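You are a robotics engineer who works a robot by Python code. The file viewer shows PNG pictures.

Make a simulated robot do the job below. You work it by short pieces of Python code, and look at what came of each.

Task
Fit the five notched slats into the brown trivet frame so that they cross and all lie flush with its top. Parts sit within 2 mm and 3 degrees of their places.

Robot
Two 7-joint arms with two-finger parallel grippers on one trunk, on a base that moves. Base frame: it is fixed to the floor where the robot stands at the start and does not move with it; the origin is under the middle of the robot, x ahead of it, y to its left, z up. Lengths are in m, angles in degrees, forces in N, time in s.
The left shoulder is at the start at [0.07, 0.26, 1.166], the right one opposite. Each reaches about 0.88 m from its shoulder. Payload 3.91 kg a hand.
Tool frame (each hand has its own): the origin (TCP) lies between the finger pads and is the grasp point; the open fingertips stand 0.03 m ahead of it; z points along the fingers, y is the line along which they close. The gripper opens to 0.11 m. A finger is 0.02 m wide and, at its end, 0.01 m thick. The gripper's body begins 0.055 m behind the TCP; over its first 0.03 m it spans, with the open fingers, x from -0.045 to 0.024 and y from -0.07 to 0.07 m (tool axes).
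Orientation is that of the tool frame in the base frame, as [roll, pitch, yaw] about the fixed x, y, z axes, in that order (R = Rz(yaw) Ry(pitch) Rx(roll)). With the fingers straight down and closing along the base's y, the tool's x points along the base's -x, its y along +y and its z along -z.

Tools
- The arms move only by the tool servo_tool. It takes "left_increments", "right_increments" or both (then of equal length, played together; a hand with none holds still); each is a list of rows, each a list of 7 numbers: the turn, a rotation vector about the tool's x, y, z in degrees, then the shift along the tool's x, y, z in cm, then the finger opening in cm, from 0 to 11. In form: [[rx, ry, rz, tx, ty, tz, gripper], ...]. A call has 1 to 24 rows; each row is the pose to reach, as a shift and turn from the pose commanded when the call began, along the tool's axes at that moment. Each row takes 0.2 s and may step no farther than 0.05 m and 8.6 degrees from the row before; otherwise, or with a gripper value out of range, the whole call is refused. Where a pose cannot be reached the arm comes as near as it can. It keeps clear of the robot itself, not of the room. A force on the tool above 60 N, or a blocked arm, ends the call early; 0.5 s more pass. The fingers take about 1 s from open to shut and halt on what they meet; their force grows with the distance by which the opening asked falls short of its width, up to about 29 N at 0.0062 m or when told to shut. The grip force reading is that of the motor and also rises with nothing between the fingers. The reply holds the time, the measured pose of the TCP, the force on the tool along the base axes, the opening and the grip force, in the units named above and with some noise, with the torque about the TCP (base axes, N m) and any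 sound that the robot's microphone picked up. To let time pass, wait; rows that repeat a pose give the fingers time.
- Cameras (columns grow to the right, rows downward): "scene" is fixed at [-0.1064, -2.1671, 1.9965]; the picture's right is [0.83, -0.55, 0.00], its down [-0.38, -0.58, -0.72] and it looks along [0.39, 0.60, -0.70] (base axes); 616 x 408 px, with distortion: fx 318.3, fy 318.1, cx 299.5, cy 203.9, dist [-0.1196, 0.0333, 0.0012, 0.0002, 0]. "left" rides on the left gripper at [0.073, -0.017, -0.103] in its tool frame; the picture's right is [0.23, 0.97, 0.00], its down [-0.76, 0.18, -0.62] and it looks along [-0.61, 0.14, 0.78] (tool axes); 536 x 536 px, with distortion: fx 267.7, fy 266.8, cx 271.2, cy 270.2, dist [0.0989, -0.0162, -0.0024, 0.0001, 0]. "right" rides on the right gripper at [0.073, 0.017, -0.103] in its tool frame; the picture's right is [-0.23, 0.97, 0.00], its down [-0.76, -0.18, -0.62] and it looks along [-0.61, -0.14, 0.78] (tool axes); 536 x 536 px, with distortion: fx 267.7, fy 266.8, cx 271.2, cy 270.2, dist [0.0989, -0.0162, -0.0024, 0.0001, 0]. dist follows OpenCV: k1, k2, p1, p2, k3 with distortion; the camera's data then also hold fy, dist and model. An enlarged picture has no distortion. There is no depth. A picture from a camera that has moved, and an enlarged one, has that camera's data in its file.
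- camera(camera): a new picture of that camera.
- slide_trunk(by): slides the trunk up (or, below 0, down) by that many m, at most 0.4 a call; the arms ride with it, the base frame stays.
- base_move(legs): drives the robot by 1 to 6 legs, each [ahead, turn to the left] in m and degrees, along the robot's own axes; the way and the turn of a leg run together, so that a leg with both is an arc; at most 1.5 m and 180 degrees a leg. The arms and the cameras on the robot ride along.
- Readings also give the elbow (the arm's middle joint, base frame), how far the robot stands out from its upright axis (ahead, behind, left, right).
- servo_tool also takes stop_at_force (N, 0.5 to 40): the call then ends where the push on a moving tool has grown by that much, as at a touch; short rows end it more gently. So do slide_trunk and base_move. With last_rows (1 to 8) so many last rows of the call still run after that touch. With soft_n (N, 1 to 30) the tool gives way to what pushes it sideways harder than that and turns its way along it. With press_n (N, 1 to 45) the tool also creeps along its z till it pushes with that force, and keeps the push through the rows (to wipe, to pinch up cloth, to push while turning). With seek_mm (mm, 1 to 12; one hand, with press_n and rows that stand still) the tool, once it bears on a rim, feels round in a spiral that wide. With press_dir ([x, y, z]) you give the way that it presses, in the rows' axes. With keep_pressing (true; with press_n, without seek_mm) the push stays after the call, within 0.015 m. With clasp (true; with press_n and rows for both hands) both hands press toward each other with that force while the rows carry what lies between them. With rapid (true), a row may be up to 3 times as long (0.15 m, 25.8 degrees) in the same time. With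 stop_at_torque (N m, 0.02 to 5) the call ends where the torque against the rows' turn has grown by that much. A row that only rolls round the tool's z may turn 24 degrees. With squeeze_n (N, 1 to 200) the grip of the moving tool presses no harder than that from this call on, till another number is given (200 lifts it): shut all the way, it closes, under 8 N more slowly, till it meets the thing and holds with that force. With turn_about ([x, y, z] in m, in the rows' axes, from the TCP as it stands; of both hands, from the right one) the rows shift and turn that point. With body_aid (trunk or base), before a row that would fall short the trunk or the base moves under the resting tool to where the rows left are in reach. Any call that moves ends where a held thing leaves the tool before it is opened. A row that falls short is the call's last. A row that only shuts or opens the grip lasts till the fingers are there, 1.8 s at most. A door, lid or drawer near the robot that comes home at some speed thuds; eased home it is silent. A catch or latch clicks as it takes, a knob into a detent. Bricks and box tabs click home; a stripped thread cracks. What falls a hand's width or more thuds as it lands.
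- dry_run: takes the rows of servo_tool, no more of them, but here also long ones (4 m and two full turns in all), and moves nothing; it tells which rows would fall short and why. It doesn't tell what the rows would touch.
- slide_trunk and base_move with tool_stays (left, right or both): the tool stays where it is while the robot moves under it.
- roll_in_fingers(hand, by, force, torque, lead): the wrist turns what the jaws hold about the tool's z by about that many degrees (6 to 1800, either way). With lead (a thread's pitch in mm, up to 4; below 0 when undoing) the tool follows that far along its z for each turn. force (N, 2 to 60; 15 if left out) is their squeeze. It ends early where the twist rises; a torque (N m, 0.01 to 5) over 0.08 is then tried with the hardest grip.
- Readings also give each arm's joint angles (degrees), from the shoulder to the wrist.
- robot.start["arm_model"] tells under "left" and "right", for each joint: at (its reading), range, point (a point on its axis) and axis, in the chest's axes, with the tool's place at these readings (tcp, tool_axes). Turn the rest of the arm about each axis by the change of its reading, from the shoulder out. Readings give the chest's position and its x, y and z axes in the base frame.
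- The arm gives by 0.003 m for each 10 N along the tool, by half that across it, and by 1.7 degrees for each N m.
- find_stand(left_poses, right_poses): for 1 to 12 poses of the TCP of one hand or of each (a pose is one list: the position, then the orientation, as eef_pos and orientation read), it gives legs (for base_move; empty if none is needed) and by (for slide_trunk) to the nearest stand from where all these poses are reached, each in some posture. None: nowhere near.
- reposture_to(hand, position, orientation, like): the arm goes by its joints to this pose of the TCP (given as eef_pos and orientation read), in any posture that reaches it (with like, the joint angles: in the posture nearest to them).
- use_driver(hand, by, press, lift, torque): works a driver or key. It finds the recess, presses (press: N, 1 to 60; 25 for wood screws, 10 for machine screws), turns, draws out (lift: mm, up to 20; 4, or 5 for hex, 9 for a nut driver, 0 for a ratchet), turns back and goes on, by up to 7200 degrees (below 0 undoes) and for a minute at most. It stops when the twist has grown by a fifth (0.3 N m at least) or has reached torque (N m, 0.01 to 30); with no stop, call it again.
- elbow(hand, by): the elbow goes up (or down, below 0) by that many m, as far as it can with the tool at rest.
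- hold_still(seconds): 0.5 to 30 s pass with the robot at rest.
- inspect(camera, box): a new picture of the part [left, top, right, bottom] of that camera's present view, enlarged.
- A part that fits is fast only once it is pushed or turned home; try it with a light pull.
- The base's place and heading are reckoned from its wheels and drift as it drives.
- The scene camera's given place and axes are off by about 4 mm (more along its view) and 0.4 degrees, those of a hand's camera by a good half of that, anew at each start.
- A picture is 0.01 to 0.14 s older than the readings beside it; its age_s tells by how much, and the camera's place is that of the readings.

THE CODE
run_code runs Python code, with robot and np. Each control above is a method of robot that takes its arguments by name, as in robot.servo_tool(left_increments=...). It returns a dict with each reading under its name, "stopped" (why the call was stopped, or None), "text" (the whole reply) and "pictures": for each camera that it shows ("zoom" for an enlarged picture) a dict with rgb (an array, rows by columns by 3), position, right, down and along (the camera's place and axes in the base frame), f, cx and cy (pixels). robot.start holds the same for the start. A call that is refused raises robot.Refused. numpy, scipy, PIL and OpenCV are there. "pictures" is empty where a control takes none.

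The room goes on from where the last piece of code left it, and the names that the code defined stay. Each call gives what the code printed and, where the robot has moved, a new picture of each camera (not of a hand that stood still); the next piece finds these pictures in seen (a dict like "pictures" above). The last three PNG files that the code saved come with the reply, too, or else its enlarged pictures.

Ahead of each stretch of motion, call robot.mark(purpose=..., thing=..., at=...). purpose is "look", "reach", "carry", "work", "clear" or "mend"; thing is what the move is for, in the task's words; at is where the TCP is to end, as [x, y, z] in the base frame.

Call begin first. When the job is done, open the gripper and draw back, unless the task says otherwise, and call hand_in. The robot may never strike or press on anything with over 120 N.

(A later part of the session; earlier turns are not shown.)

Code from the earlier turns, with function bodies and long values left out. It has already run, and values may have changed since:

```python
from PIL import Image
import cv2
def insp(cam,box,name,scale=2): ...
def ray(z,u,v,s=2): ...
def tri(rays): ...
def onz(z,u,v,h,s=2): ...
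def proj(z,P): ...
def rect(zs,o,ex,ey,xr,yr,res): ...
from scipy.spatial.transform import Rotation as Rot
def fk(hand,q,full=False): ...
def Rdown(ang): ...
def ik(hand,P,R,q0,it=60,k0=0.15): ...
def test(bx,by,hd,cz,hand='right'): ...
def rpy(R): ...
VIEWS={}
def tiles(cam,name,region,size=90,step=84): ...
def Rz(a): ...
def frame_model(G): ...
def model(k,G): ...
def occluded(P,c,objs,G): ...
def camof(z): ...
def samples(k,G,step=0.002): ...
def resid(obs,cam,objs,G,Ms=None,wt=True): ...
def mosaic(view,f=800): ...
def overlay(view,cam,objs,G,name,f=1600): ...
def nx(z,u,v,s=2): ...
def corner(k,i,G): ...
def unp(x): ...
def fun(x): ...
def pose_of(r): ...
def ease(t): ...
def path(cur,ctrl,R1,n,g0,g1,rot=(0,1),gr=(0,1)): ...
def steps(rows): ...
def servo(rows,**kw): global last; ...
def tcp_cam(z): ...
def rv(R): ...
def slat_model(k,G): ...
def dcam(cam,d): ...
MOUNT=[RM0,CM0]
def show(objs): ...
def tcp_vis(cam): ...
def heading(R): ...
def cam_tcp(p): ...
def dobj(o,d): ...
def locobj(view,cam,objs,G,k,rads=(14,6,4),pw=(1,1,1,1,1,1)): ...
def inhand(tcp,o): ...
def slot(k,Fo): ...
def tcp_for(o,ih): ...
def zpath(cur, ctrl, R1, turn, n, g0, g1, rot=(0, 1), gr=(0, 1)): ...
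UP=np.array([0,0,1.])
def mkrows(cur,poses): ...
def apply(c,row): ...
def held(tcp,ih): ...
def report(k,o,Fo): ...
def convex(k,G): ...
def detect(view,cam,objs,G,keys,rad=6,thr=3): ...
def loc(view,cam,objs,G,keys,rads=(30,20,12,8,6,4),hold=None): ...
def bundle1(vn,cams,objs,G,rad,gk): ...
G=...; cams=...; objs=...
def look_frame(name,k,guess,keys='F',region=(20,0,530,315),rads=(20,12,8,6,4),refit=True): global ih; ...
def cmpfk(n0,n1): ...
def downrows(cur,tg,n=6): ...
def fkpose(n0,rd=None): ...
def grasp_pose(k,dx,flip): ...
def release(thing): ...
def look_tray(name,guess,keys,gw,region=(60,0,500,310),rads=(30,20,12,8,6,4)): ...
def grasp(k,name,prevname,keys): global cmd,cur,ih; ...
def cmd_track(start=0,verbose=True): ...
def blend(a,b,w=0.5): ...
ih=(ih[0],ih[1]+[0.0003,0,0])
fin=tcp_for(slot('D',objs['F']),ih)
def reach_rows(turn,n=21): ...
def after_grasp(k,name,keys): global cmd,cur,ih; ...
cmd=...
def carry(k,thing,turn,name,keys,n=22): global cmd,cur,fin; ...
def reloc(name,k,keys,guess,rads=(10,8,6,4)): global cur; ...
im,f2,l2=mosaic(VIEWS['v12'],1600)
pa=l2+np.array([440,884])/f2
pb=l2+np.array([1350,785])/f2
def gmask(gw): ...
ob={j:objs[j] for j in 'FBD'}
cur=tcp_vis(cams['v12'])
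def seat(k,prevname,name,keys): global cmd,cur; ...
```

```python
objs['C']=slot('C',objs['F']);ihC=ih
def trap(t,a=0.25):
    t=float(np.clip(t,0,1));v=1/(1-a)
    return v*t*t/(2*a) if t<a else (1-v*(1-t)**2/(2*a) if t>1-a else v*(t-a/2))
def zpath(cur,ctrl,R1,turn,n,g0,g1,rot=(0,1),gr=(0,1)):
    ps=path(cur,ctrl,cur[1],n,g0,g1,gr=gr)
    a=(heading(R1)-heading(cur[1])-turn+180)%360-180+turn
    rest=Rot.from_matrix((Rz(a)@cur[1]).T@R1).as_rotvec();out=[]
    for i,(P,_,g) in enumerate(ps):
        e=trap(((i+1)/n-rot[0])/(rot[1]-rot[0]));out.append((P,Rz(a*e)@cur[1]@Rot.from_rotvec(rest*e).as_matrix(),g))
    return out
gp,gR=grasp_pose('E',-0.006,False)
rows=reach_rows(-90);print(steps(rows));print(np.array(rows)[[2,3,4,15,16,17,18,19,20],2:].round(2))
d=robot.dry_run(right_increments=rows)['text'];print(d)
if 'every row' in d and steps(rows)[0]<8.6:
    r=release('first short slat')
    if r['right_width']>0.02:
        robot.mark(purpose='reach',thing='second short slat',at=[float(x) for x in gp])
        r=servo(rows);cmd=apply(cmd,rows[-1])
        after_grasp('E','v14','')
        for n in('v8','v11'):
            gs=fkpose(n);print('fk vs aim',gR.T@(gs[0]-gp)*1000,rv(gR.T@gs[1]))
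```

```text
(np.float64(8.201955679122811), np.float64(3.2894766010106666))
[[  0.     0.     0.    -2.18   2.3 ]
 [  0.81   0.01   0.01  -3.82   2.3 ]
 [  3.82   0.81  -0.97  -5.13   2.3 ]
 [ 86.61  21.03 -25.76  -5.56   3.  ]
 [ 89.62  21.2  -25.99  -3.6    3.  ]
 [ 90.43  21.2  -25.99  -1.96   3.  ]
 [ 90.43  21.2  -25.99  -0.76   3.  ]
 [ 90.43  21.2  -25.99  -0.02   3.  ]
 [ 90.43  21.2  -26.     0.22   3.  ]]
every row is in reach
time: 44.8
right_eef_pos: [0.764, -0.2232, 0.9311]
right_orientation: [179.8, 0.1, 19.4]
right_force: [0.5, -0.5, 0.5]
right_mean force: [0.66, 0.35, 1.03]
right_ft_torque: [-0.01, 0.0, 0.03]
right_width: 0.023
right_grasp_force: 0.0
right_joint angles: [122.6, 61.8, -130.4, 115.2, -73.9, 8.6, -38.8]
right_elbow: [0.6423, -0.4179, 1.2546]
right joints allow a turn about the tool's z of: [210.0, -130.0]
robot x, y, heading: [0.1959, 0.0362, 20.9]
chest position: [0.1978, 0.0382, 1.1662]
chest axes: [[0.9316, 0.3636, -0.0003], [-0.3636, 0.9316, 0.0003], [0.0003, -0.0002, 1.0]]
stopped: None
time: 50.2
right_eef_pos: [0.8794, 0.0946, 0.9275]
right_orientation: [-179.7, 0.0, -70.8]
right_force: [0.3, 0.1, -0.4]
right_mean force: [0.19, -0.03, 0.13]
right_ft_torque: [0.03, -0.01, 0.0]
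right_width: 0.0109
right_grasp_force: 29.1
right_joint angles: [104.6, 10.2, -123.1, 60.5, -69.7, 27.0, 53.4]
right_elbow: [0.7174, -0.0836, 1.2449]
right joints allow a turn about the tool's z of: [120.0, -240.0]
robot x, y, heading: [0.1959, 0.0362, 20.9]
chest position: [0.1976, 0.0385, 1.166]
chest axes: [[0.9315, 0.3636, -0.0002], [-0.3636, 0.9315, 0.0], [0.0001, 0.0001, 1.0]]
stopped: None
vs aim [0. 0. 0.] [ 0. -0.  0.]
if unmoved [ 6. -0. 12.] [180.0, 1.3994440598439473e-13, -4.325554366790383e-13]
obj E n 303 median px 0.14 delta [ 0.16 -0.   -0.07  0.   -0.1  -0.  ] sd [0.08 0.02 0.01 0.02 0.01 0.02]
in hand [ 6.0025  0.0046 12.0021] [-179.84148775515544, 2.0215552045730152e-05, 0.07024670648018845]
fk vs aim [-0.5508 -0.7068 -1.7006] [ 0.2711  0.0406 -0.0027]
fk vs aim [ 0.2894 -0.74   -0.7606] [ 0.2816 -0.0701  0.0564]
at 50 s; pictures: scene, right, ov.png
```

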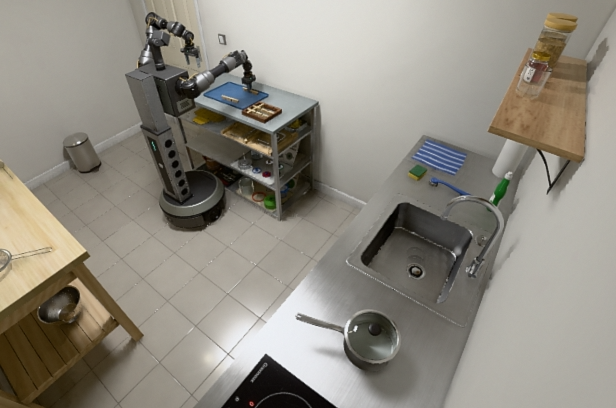

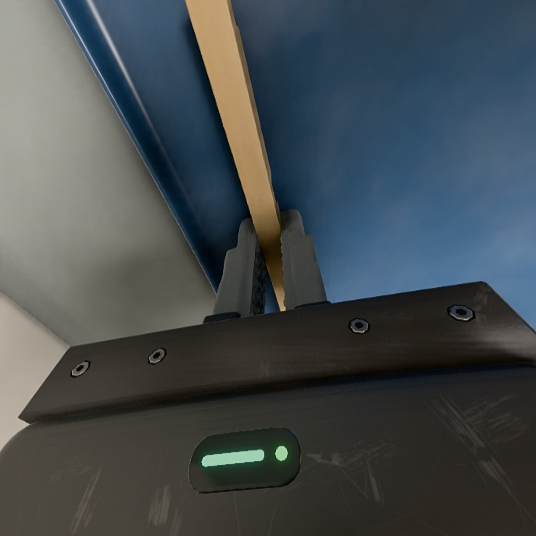

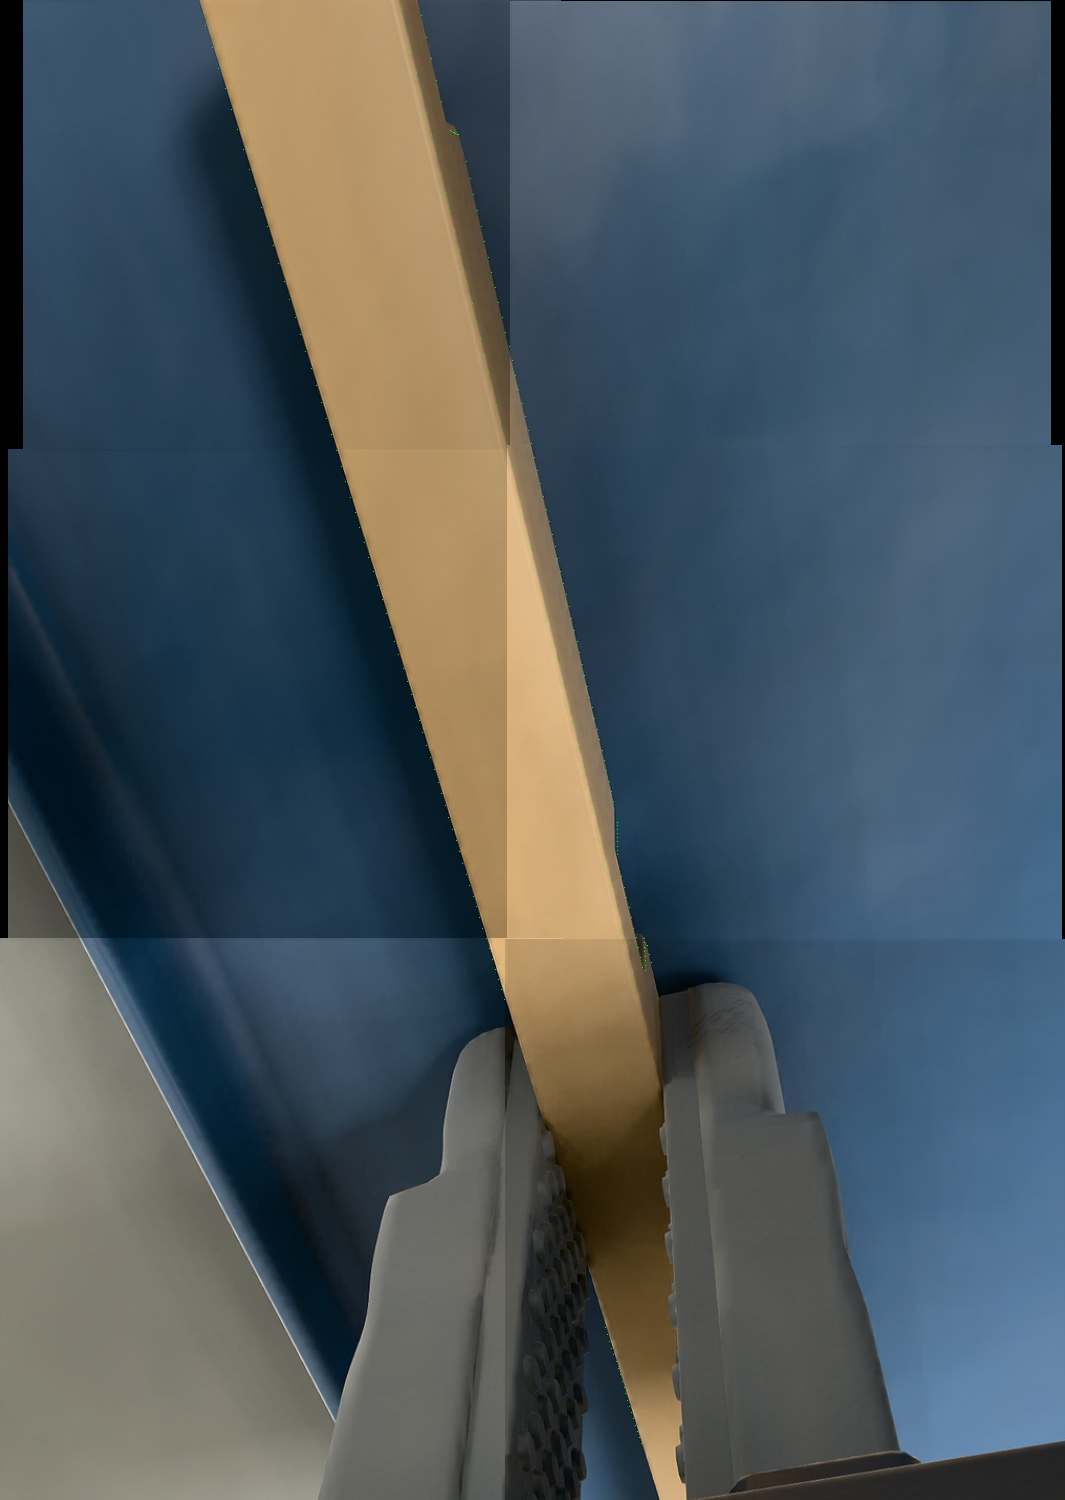

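```python
def shoulder(name):
    xs=np.arange(0.074,0.090,0.00002);ys=np.arange(0.002,0.008,0.00002);X,Y=np.meshgrid(xs,ys)
    P=np.stack([X,Y,0*X+0.034],-1);pc=(P-MOUNT[1])@MOUNT[0];x=pc[...,:2]/pc[...,2:];out=np.zeros((*X.shape,3),'uint8')
    for z in VIEWS[name]['tiles']:
        uv=(x*z['f']+[z['cx'],z['cy']]).astype('float32')
        cv2.remap(z['rgb'],uv[...,0],uv[...,1],cv2.INTER_CUBIC,out,cv2.BORDER_TRANSPARENT)
    for i in range(16):cv2.line(out,(i*50,270),(i*50,300),(255,0,0),1);cv2.putText(out,str(74+i),(i*50+2,295),0,0.4,(255,255,255),1)
    return out
Image.fromarray(np.vstack([shoulder('v11'),shoulder('v14')])).save('sh.png')
for n,k,i_ in(('v11','C',ihC),('v14','E',ih)):
    I_=(np.zeros(3),np.eye(3));o=locobj(VIEWS[n],cam_tcp(I_),{k:held(I_,i_)},G,k,(8,6,4),pw=(5,5,1,1,1,1));print(o[1]*1000,rpy(o[0]))
```

```text
obj C n 456 median px 0.24 delta [-0.16  0.06  0.02  0.18  0.08 -0.44] sd [0.07 0.1  0.02 0.05 0.03 0.16]
[ 6.8453 -0.0672 11.982 ] [179.95289247035828, -0.11163738515363585, -0.09843158554860097]
obj E n 311 median px 0.07 delta [ 0.05 -0.01  0.    0.74  0.   -0.04] sd [0.07 0.09 0.02 0.05 0.03 0.14]
[ 6.746   0.0039 12.0421] [-179.78960168297434, 0.008538340200074629, 0.06857373423005783]
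at 50 s; pictures: sh.png
```

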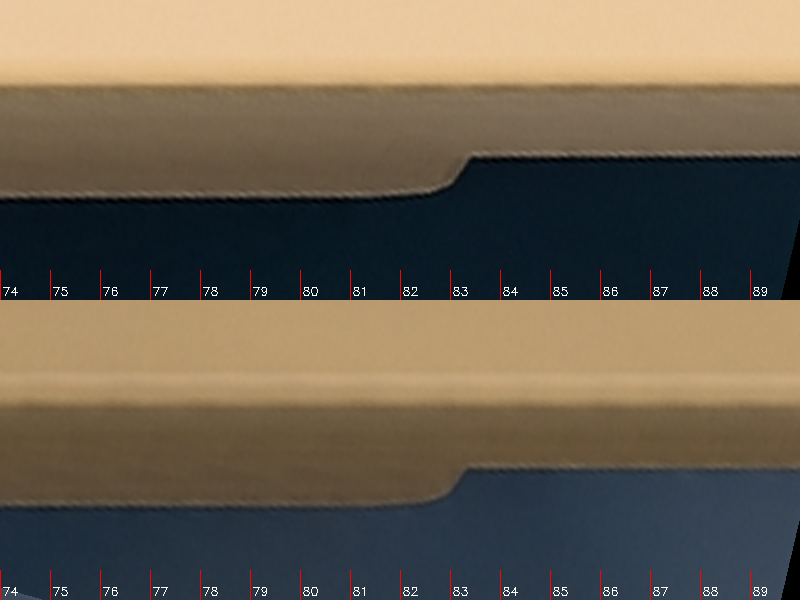

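```python
ih=(ih[0],np.array([0.00665,ih[1][1],ih[1][2]]))
carry('E','second short slat',90,'v15','FBDC',n=20)
insp('scene',[238,92,286,124],'s15');
```

```text
(np.float64(7.6429508508306885), np.float64(3.300805788976778)) [ 0.7773 -0.2606  0.9593] 19.65788715476682
every row is in reach
time: 54.5
right_eef_pos: [0.7781, -0.2601, 0.9593]
right_orientation: [179.9, 0.1, 19.3]
right_force: [1.1, 0.4, 0.8]
right_ft_torque: [0.03, 0.04, -0.01]
right_width: 0.0109
right_grasp_force: 28.5
right_joint angles: [132.9, 63.3, -139.0, 111.0, -75.1, 13.3, -46.5]
right_elbow: [0.6202, -0.4304, 1.2774]
right joints allow a turn about the tool's z of: [220.0, -120.0]
robot x, y, heading: [0.1959, 0.0362, 20.9]
chest position: [0.1978, 0.0383, 1.1662]
chest axes: [[0.9315, 0.3636, -0.0003], [-0.3636, 0.9315, 0.0002], [0.0003, -0.0001, 1.0]]
stopped: None
loc n 1442 median px 1.23 strong 0.25
tcp err (tool) [-0.0171 -0.0397  0.3431] [ 0.2065 -0.2826  0.0959]
obj E n 387 median px 0.29 delta [ 0.03 -0.04  0.03  0.18 -0.02  0.06] sd [0.08 0.14 0.03 0.06 0.03 0.13]
E offset from its place (along, across, up) mm [ 0.11  0.05 27.69] rot [ 0.24  0.24 -0.06]
   end -1 [ 0.05  0.2  28.05]
   end 1 [ 0.05  0.02 27.33]
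E offset from its place (along, across, up) mm [-0.08  0.07 27.62] rot [ 0.21  0.28 -0.1 ]
   end -1 [-0.14  0.26 28.05]
   end 1 [-0.15 -0.02 27.2 ]
obj B n 752 median px 0.19 delta [ 0.26 -0.18  0.03 -0.1  -0.21 -0.14] sd [0.05 0.01 0.01 0.01 0.01 0.01]
B offset from its place (along, across, up) mm [-0.1  -0.21 -0.14] rot [ 0.26 -0.18  0.03]
   end -1 [-0.05 -0.19 -0.46]
   end 1 [-0.05 -0.1   0.18]
obj D n 587 median px 0.72 delta [ 0.13 -0.22  0.1   0.08 -0.33  0.06] sd [0.1  0.01 0.01 0.02 0.02 0.01]
D offset from its place (along, across, up) mm [ 0.08 -0.33  0.06] rot [ 0.13 -0.22  0.1 ]
   end -1 [ 0.14 -0.47 -0.32]
   end 1 [ 0.13 -0.13  0.44]
obj C n 436 median px 0.11 delta [ 0.3   0.01  0.08 -0.28 -0.    0.12] sd [0.14 0.12 0.05 0.03 0.07 0.15]
C offset from its place (along, across, up) mm [-0.28 -0.    0.12] rot [0.3  0.01 0.08]
   end -1 [-0.28 -0.06  0.13]
   end 1 [-0.28  0.19  0.11]
vs cmd [-0.0104 -0.0355  0.3011] [ 0.1912 -0.2617  0.0922]
s15 12.20 times; it has an f, cx and cy of its own 3882.6 773.8 1394.6 (411, 616, 3)
at 55 s; pictures: scene, right, ov.png, s15.png
```

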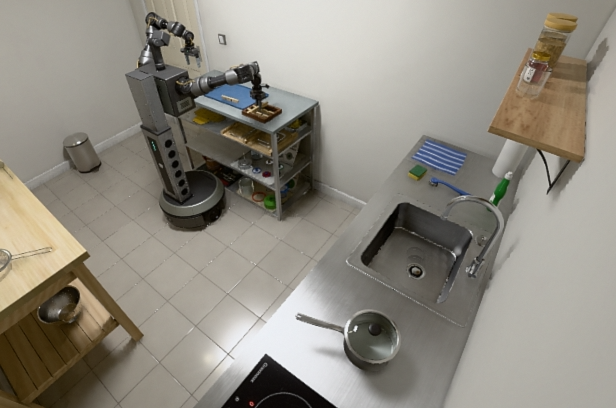

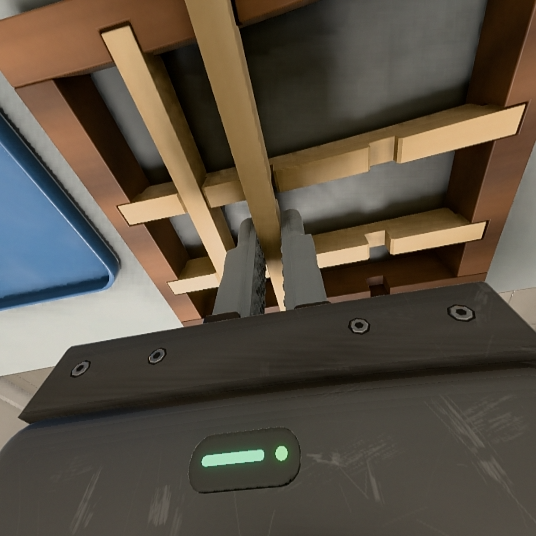

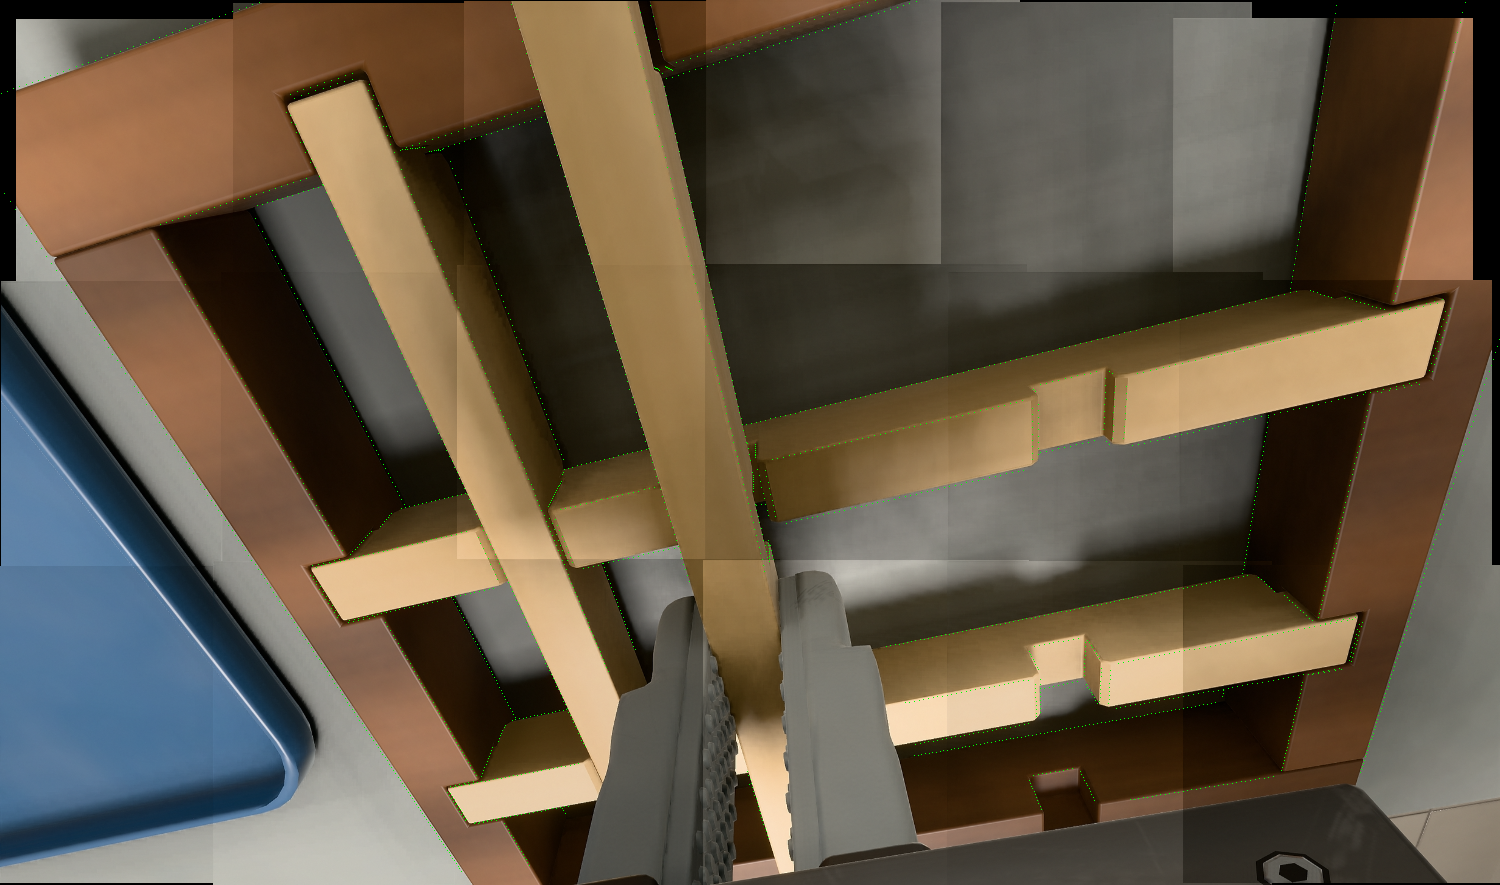

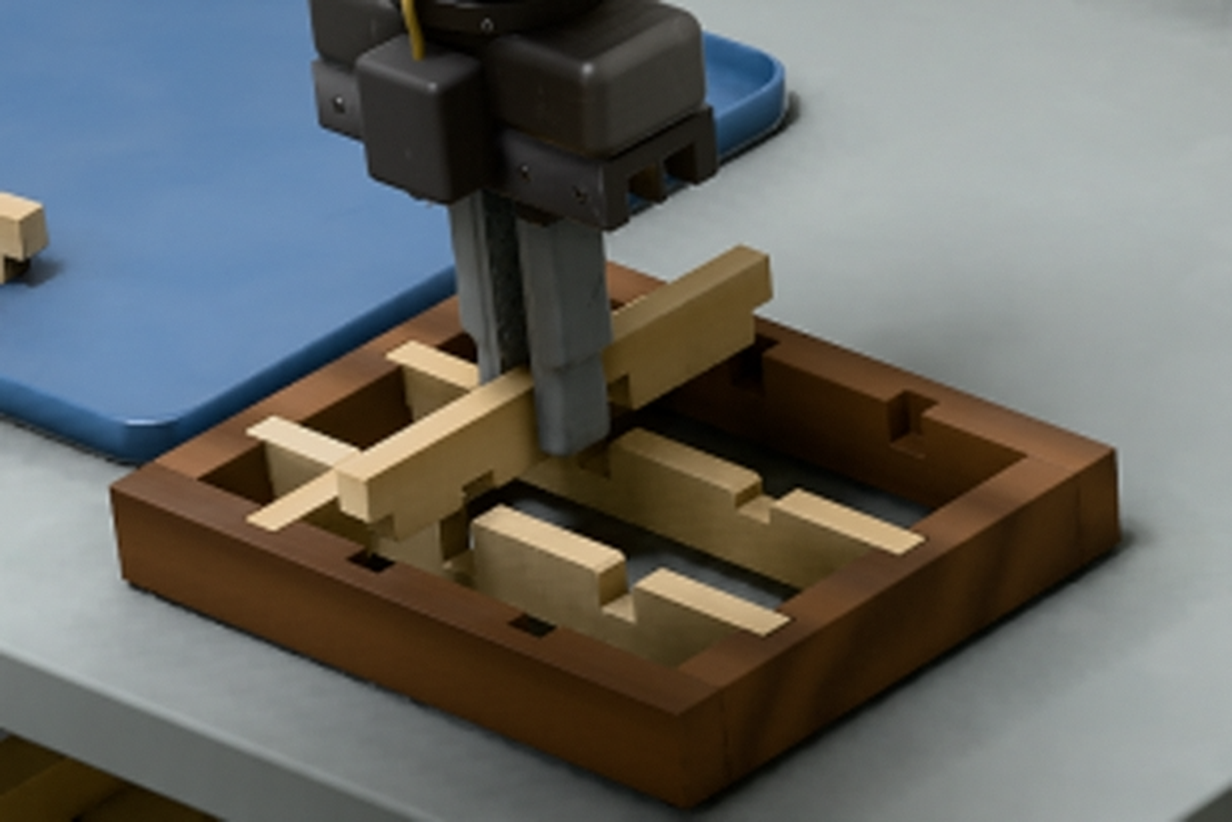

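```python
seat('E','v15','v16','FBDC')
```

```text
[-0.13    0.1779 -0.059   0.0104  0.001   2.9277  0.    ]
time: 56.5
right_eef_pos: [0.7784, -0.2589, 0.9324]
right_orientation: [179.9, 0.0, 19.3]
right_force: [0.4, -0.2, 1.2]
right_ft_torque: [-0.01, -0.03, 0.0]
right_width: 0.0109
right_grasp_force: 29.8
right_joint angles: [126.9, 64.5, -136.0, 110.4, -73.9, 9.9, -46.9]
right_elbow: [0.6269, -0.4347, 1.2575]
right joints allow a turn about the tool's z of: [220.0, -120.0]
robot x, y, heading: [0.1959, 0.0362, 20.9]
chest position: [0.1972, 0.0369, 1.1654]
chest axes: [[0.9315, 0.3636, 0.0002], [-0.3636, 0.9315, -0.0003], [-0.0003, 0.0002, 1.0]]
stopped: None
E offset from its place (along, across, up) mm [ 0.59 -0.57  0.23] rot [ 0.17  0.27 -0.08]
   end -1 [ 0.53 -0.4   0.62]
   end 1 [ 0.53 -0.65 -0.17]
loc n 706 median px 0.48 strong 0.16
tcp err (tool) [-0.1006 -0.4527  0.4538] [-0.1154  0.2612  0.2016]
obj E n 330 median px 0.22 delta [-0.08  0.01  0.17  0.09  0.03 -0.03] sd [0.11 0.15 0.03 0.19 0.03 0.13]
E offset from its place (along, across, up) mm [ 0.63 -0.13 -0.23] rot [-0.03  0.01 -0.12]
   end -1 [ 0.63  0.03 -0.21]
   end 1 [ 0.63 -0.32 -0.25]
E offset from its place (along, across, up) mm [ 0.54 -0.16 -0.2 ] rot [ 0.05  0.01 -0.28]
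   end -1 [ 0.54  0.28 -0.19]
   end 1 [ 0.54 -0.57 -0.2 ]
vs cmd [ 0.4486  0.0662 -1.0279] [ 0.166  -0.1483  0.3323]
s_v16 12.23 times; it has an f, cx and cy of its own 3893.4 774.5 1347.1 (411, 616, 3)
at 57 s; pictures: scene, right, ov.png, s_v16.png
```

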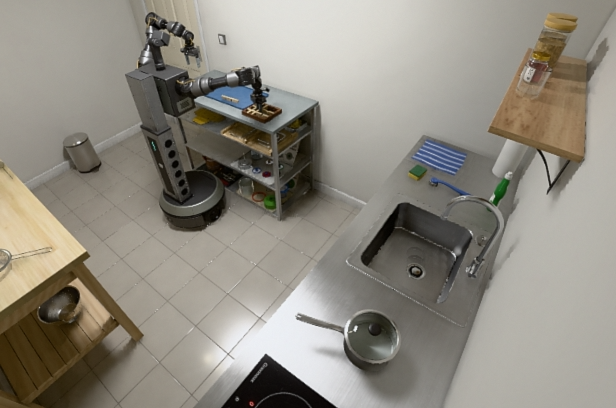

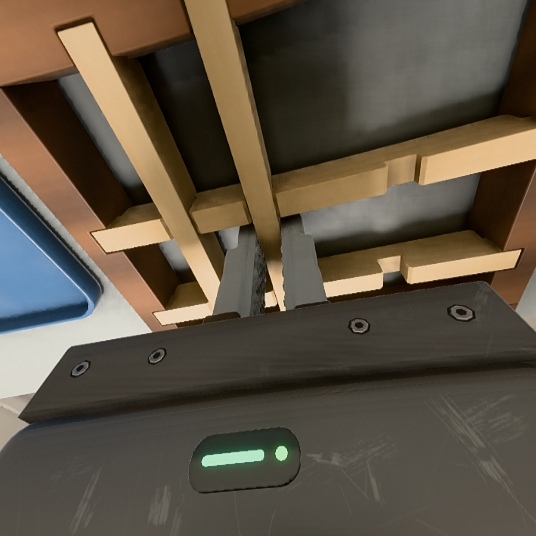

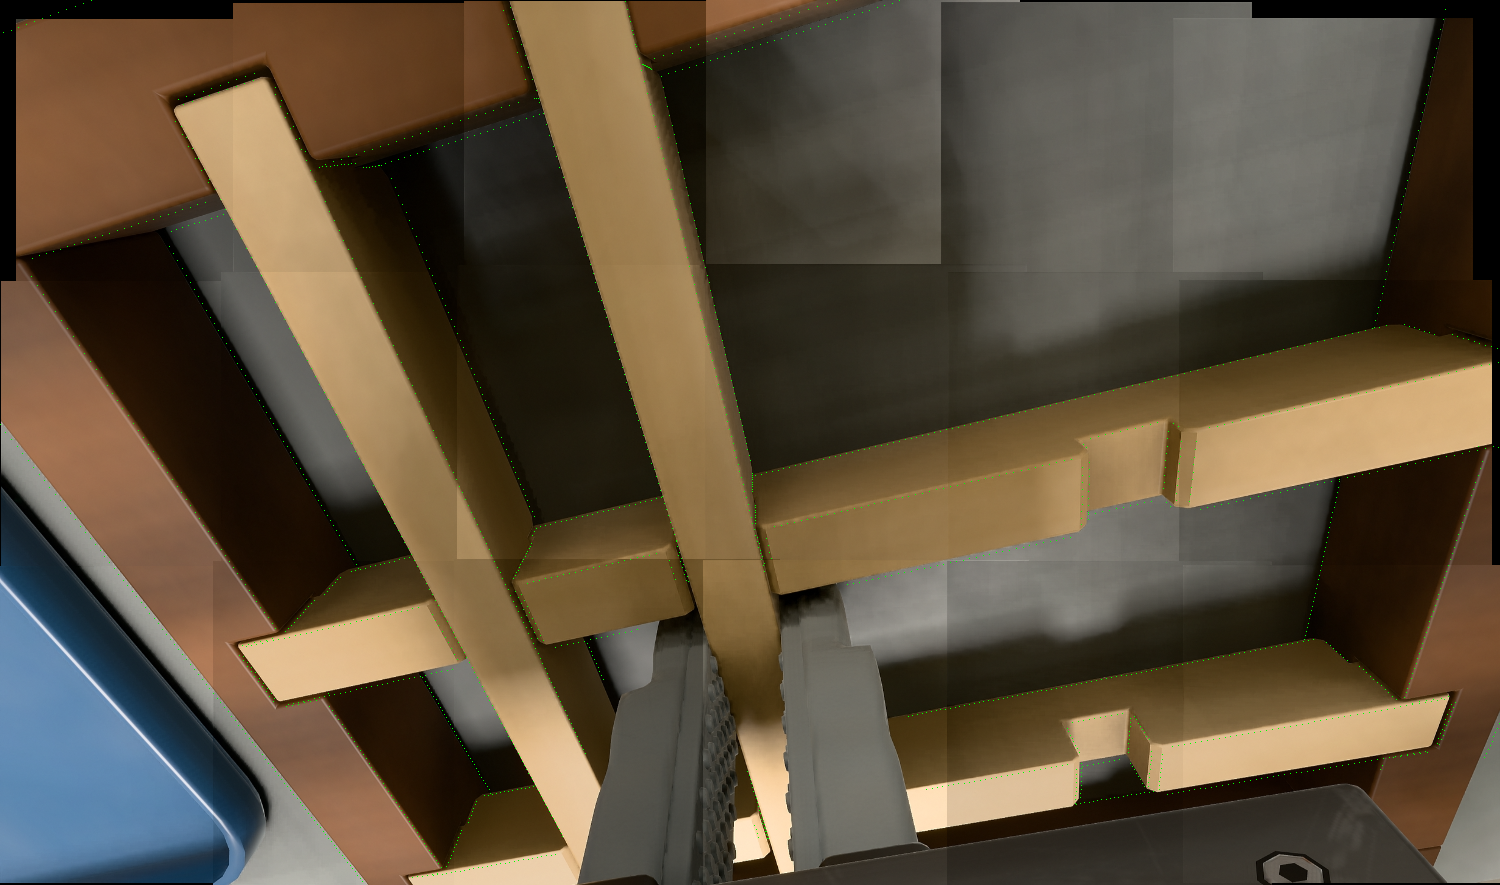

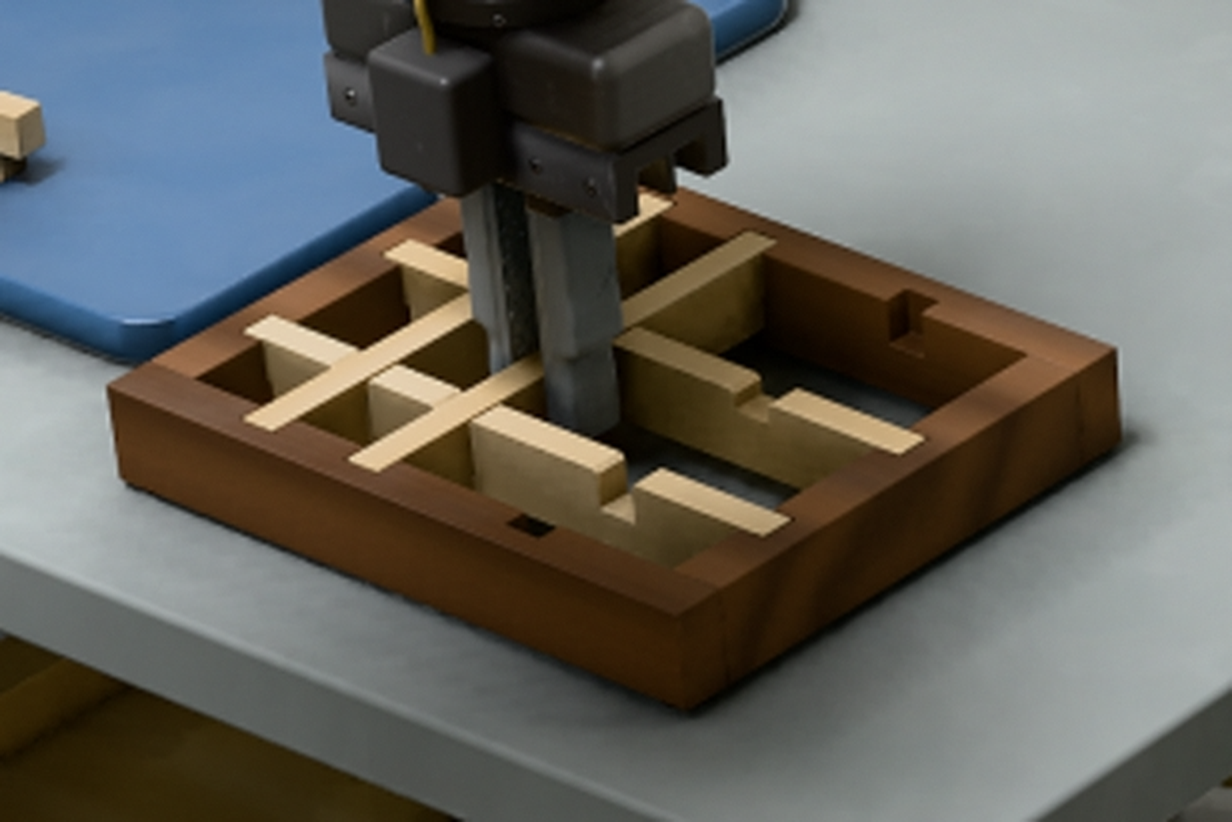

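```python
objs['E']=slot('E',objs['F'])
gp,gR=grasp_pose('A',-0.006,False)
rows=reach_rows(-85,n=20);print(steps(rows));print(np.array(rows)[[2,3,4,14,15,16,17,18,19],2:].round(2))
d=robot.dry_run(right_increments=rows)['text'];print(d)
if 'every row' in d and steps(rows)[0]<8.6:
    r=release('second short slat')
    if r['right_width']>0.02:
        robot.mark(purpose='reach',thing='last short slat',at=[float(x) for x in gp])
        r=servo(rows);cmd=apply(cmd,rows[-1])
        after_grasp('A','v17','')
        Image.fromarray(np.vstack([shoulder('v11'),shoulder('v17')])).save('sh.png')
        o=locobj(VIEWS['v17'],cam_tcp(I_),{'A':held(I_,ih)},G,'A',(8,6,4),pw=(5,5,1,1,1,1));print(o[1]*1000,rpy(o[0]))
```

```text
(np.float64(8.03902157369955), np.float64(3.405418061205717))
[[  0.     0.01   0.01  -2.37   2.3 ]
 [  1.15   0.01   0.02  -4.16   2.3 ]
 [  4.59   0.11  -1.72  -5.28   2.3 ]
 [ 79.82   1.76 -32.28  -5.92   3.  ]
 [ 83.26   1.8  -32.99  -4.02   3.  ]
 [ 84.41   1.79 -33.    -2.24   3.  ]
 [ 84.41   1.79 -33.    -0.93   3.  ]
 [ 84.41   1.79 -33.01  -0.13   3.  ]
 [ 84.41   1.79 -33.01   0.13   3.  ]]
every row is in reach
time: 57.3
right_eef_pos: [0.778, -0.2598, 0.9301]
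right_orientation: [179.9, 0.2, 19.7]
right_force: [0.3, 1.0, -0.3]
right_mean force: [0.02, -0.37, 0.86]
right_ft_torque: [0.02, 0.03, 0.0]
right_width: 0.023
right_grasp_force: 0.0
right_joint angles: [126.8, 64.5, -136.0, 110.4, -73.7, 9.8, -47.4]
right_elbow: [0.625, -0.43, 1.2544]
right joints allow a turn about the tool's z of: [220.0, -120.0]
robot x, y, heading: [0.1959, 0.0362, 20.9]
chest position: [0.1975, 0.0366, 1.1653]
chest axes: [[0.9315, 0.3636, 0.0], [-0.3636, 0.9315, 0.0001], [0.0, -0.0001, 1.0]]
stopped: None
time: 62.6
right_eef_pos: [0.6834, 0.0571, 0.9273]
right_orientation: [179.9, -0.2, -64.9]
right_force: [0.0, 0.4, 0.6]
right_mean force: [0.27, -0.07, -0.03]
right_ft_torque: [-0.01, 0.0, 0.02]
right_width: 0.0113
right_grasp_force: 29.5
right_joint angles: [110.6, 21.6, -114.9, 117.0, -66.5, 9.6, 89.3]
right_elbow: [0.7187, -0.1598, 1.28]
right joints allow a turn about the tool's z of: [80.0, -260.0]
robot x, y, heading: [0.1959, 0.0362, 20.9]
chest position: [0.198, 0.0384, 1.1667]
chest axes: [[0.9315, 0.3636, -0.0002], [-0.3636, 0.9315, 0.0], [0.0002, 0.0, 1.0]]
stopped: None
vs aim [0. 0. 0.] [-0.  0. -0.]
if unmoved [ 6. -0. 12.] [180.0, -1.7811106216195694e-13, 4.1983321795318423e-13]
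obj A n 311 median px 0.2 delta [ 0.13 -0.   -0.01  0.01 -0.04 -0.  ] sd [0.06 0.02 0.01 0.02 0.01 0.02]
in hand [ 6.0096 -0.0563 12.0035] [-179.87443053175767, 0.001847131410711098, 0.011622464824314751]
obj A n 315 median px 0.15 delta [-0.05  0.02  0.01  0.35 -0.03  0.11] sd [0.07 0.09 0.02 0.04 0.03 0.13]
[ 6.3563 -0.0243 11.8906] [-179.92011499131837, -0.019290312547030352, -0.0019900573350766005]
at 63 s; pictures: scene, right, ov.png, sh.png
```

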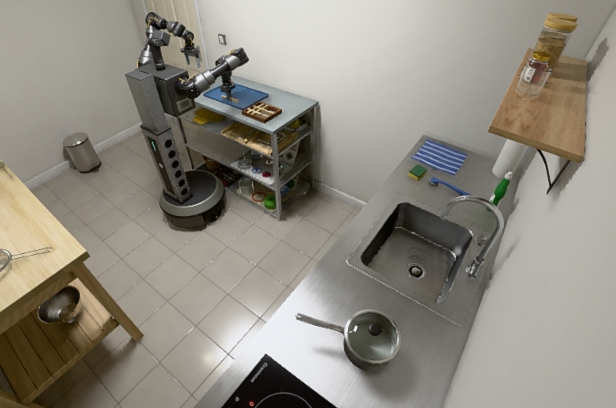

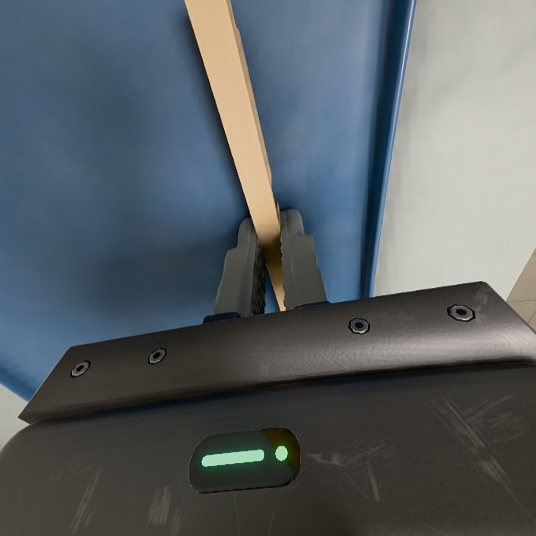

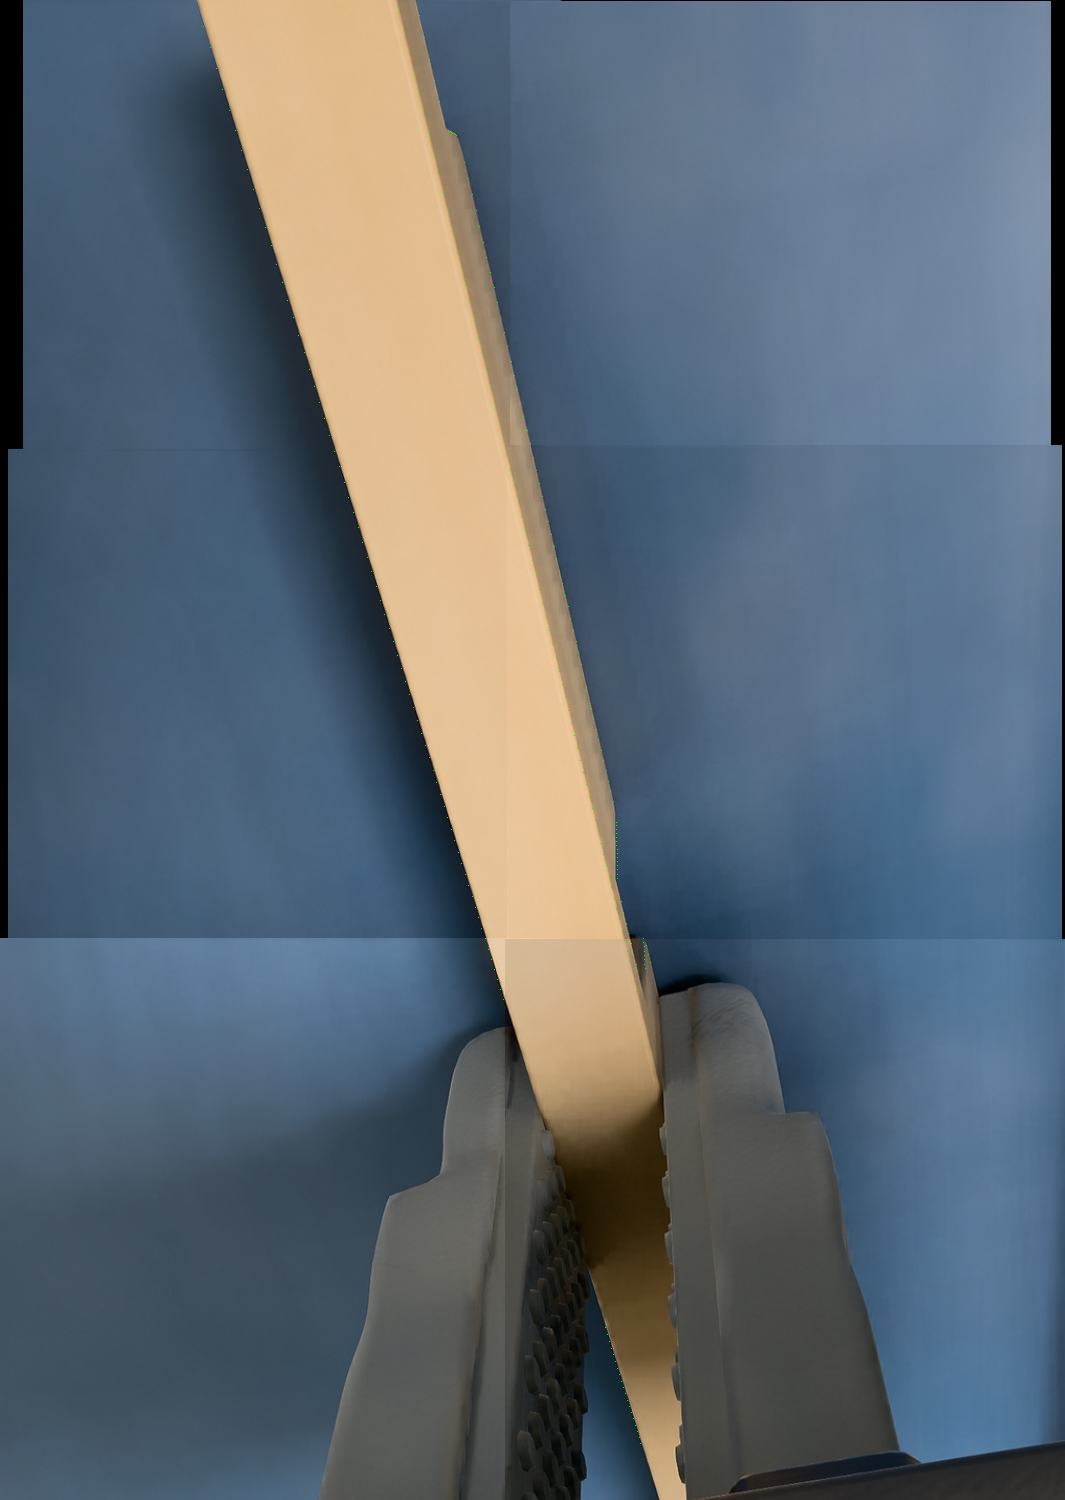

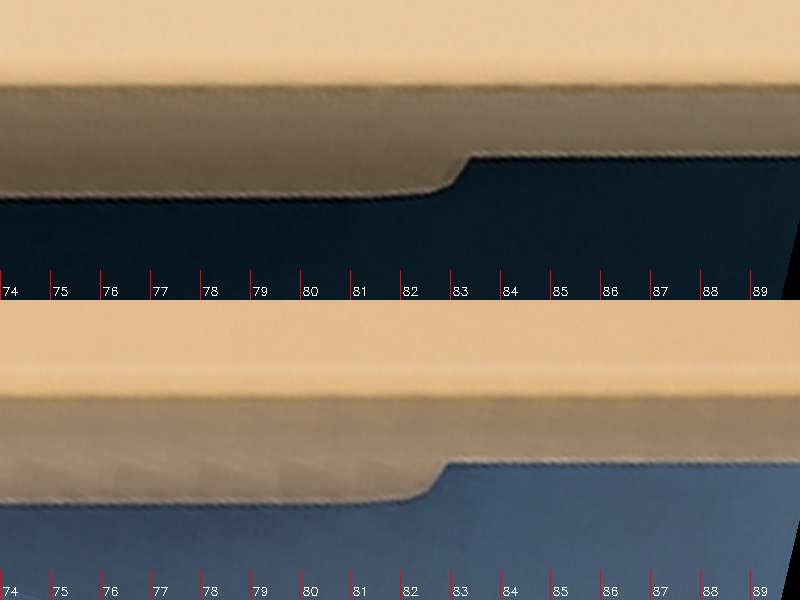

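```python
ih=(ih[0],np.array([0.00628,ih[1][1],ih[1][2]]))
carry('A','last short slat',85,'v18','FBDCE',n=20)
insp('scene',[238,92,286,124],'s18');
```

```text
(np.float64(7.11414416559534), np.float64(3.49424850853904)) [ 0.7984 -0.3189  0.9593] 19.599259161790048
every row is in reach
time: 67.1
right_eef_pos: [0.7977, -0.3172, 0.9603]
right_orientation: [179.7, -0.1, 19.4]
right_force: [0.1, -0.3, -0.4]
right_ft_torque: [-0.02, -0.02, 0.03]
right_width: 0.0113
right_grasp_force: 29.3
right_joint angles: [132.8, 68.5, -137.6, 101.1, -80.5, 12.5, -60.5]
right_elbow: [0.6055, -0.452, 1.256]
right joints allow a turn about the tool's z of: [230.0, -110.0]
robot x, y, heading: [0.1959, 0.0362, 20.9]
chest position: [0.198, 0.0383, 1.1662]
chest axes: [[0.9316, 0.3636, -0.0002], [-0.3636, 0.9316, 0.0001], [0.0003, 0.0, 1.0]]
stopped: None
loc n 1446 median px 0.47 strong 0.24
tcp err (tool) [ 0.0011 -0.0287  0.0691] [-0.1253  0.0908  0.2157]
obj A n 396 median px 0.24 delta [-0.13  0.01 -0.    0.15 -0.02  0.09] sd [0.08 0.14 0.03 0.06 0.03 0.12]
A offset from its place (along, across, up) mm [ 0.17 -0.04 28.03] rot [-0.25 -0.08 -0.22]
   end -1 [ 0.19  0.22 27.91]
   end 1 [ 0.19 -0.42 28.15]
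A offset from its place (along, across, up) mm [ 0.02 -0.02 27.94] rot [-0.13 -0.09 -0.22]
   end -1 [ 0.04  0.27 27.8 ]
   end 1 [ 0.04 -0.37 28.08]
obj B n 743 median px 0.31 delta [ 0.23 -0.01 -0.12 -0.03  0.06  0.05] sd [0.06 0.01 0.01 0.01 0.01 0.01]
B offset from its place (along, across, up) mm [-0.03  0.06  0.05] rot [ 0.23 -0.01 -0.12]
   end -1 [-0.03  0.32  0.03]
   end 1 [-0.03 -0.09  0.07]
obj D n 462 median px 0.35 delta [ 0.54  0.02  0.01  0.22 -0.12  0.06] sd [0.11 0.01 0.01 0.01 0.02 0.02]
D offset from its place (along, across, up) mm [ 0.22 -0.12  0.06] rot [0.54 0.02 0.01]
   end -1 [0.21 0.   0.09]
   end 1 [0.21 0.03 0.03]
obj C n 518 median px 0.29 delta [ 1.21 -0.11 -0.15 -0.02 -0.76  0.9 ] sd [0.14 0.09 0.08 0.04 0.08 0.1 ]
C offset from its place (along, across, up) mm [-0.02 -0.76  0.9 ] rot [ 1.21 -0.11 -0.15]
   end -1 [ 0.01 -0.24  0.74]
   end 1 [ 0.01 -0.7   1.07]
obj E n 548 median px 0.29 delta [ 0.72 -0.15 -0.21  0.08 -0.49  0.12] sd [0.15 0.13 0.08 0.02 0.05 0.08]
E offset from its place (along, across, up) mm [ 0.08 -0.49  0.12] rot [ 0.72 -0.15 -0.21]
   end -1 [ 0.11 -0.   -0.11]
   end 1 [ 0.11 -0.62  0.35]
vs cmd [ 0.0226 -0.0206  0.0733] [-0.1205  0.0838  0.2088]
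s18 12.20 times; it has an f, cx and cy of its own 3882.6 773.8 1394.6 (411, 616, 3)
at 67 s; pictures: scene, right, ov.png, s18.png
```

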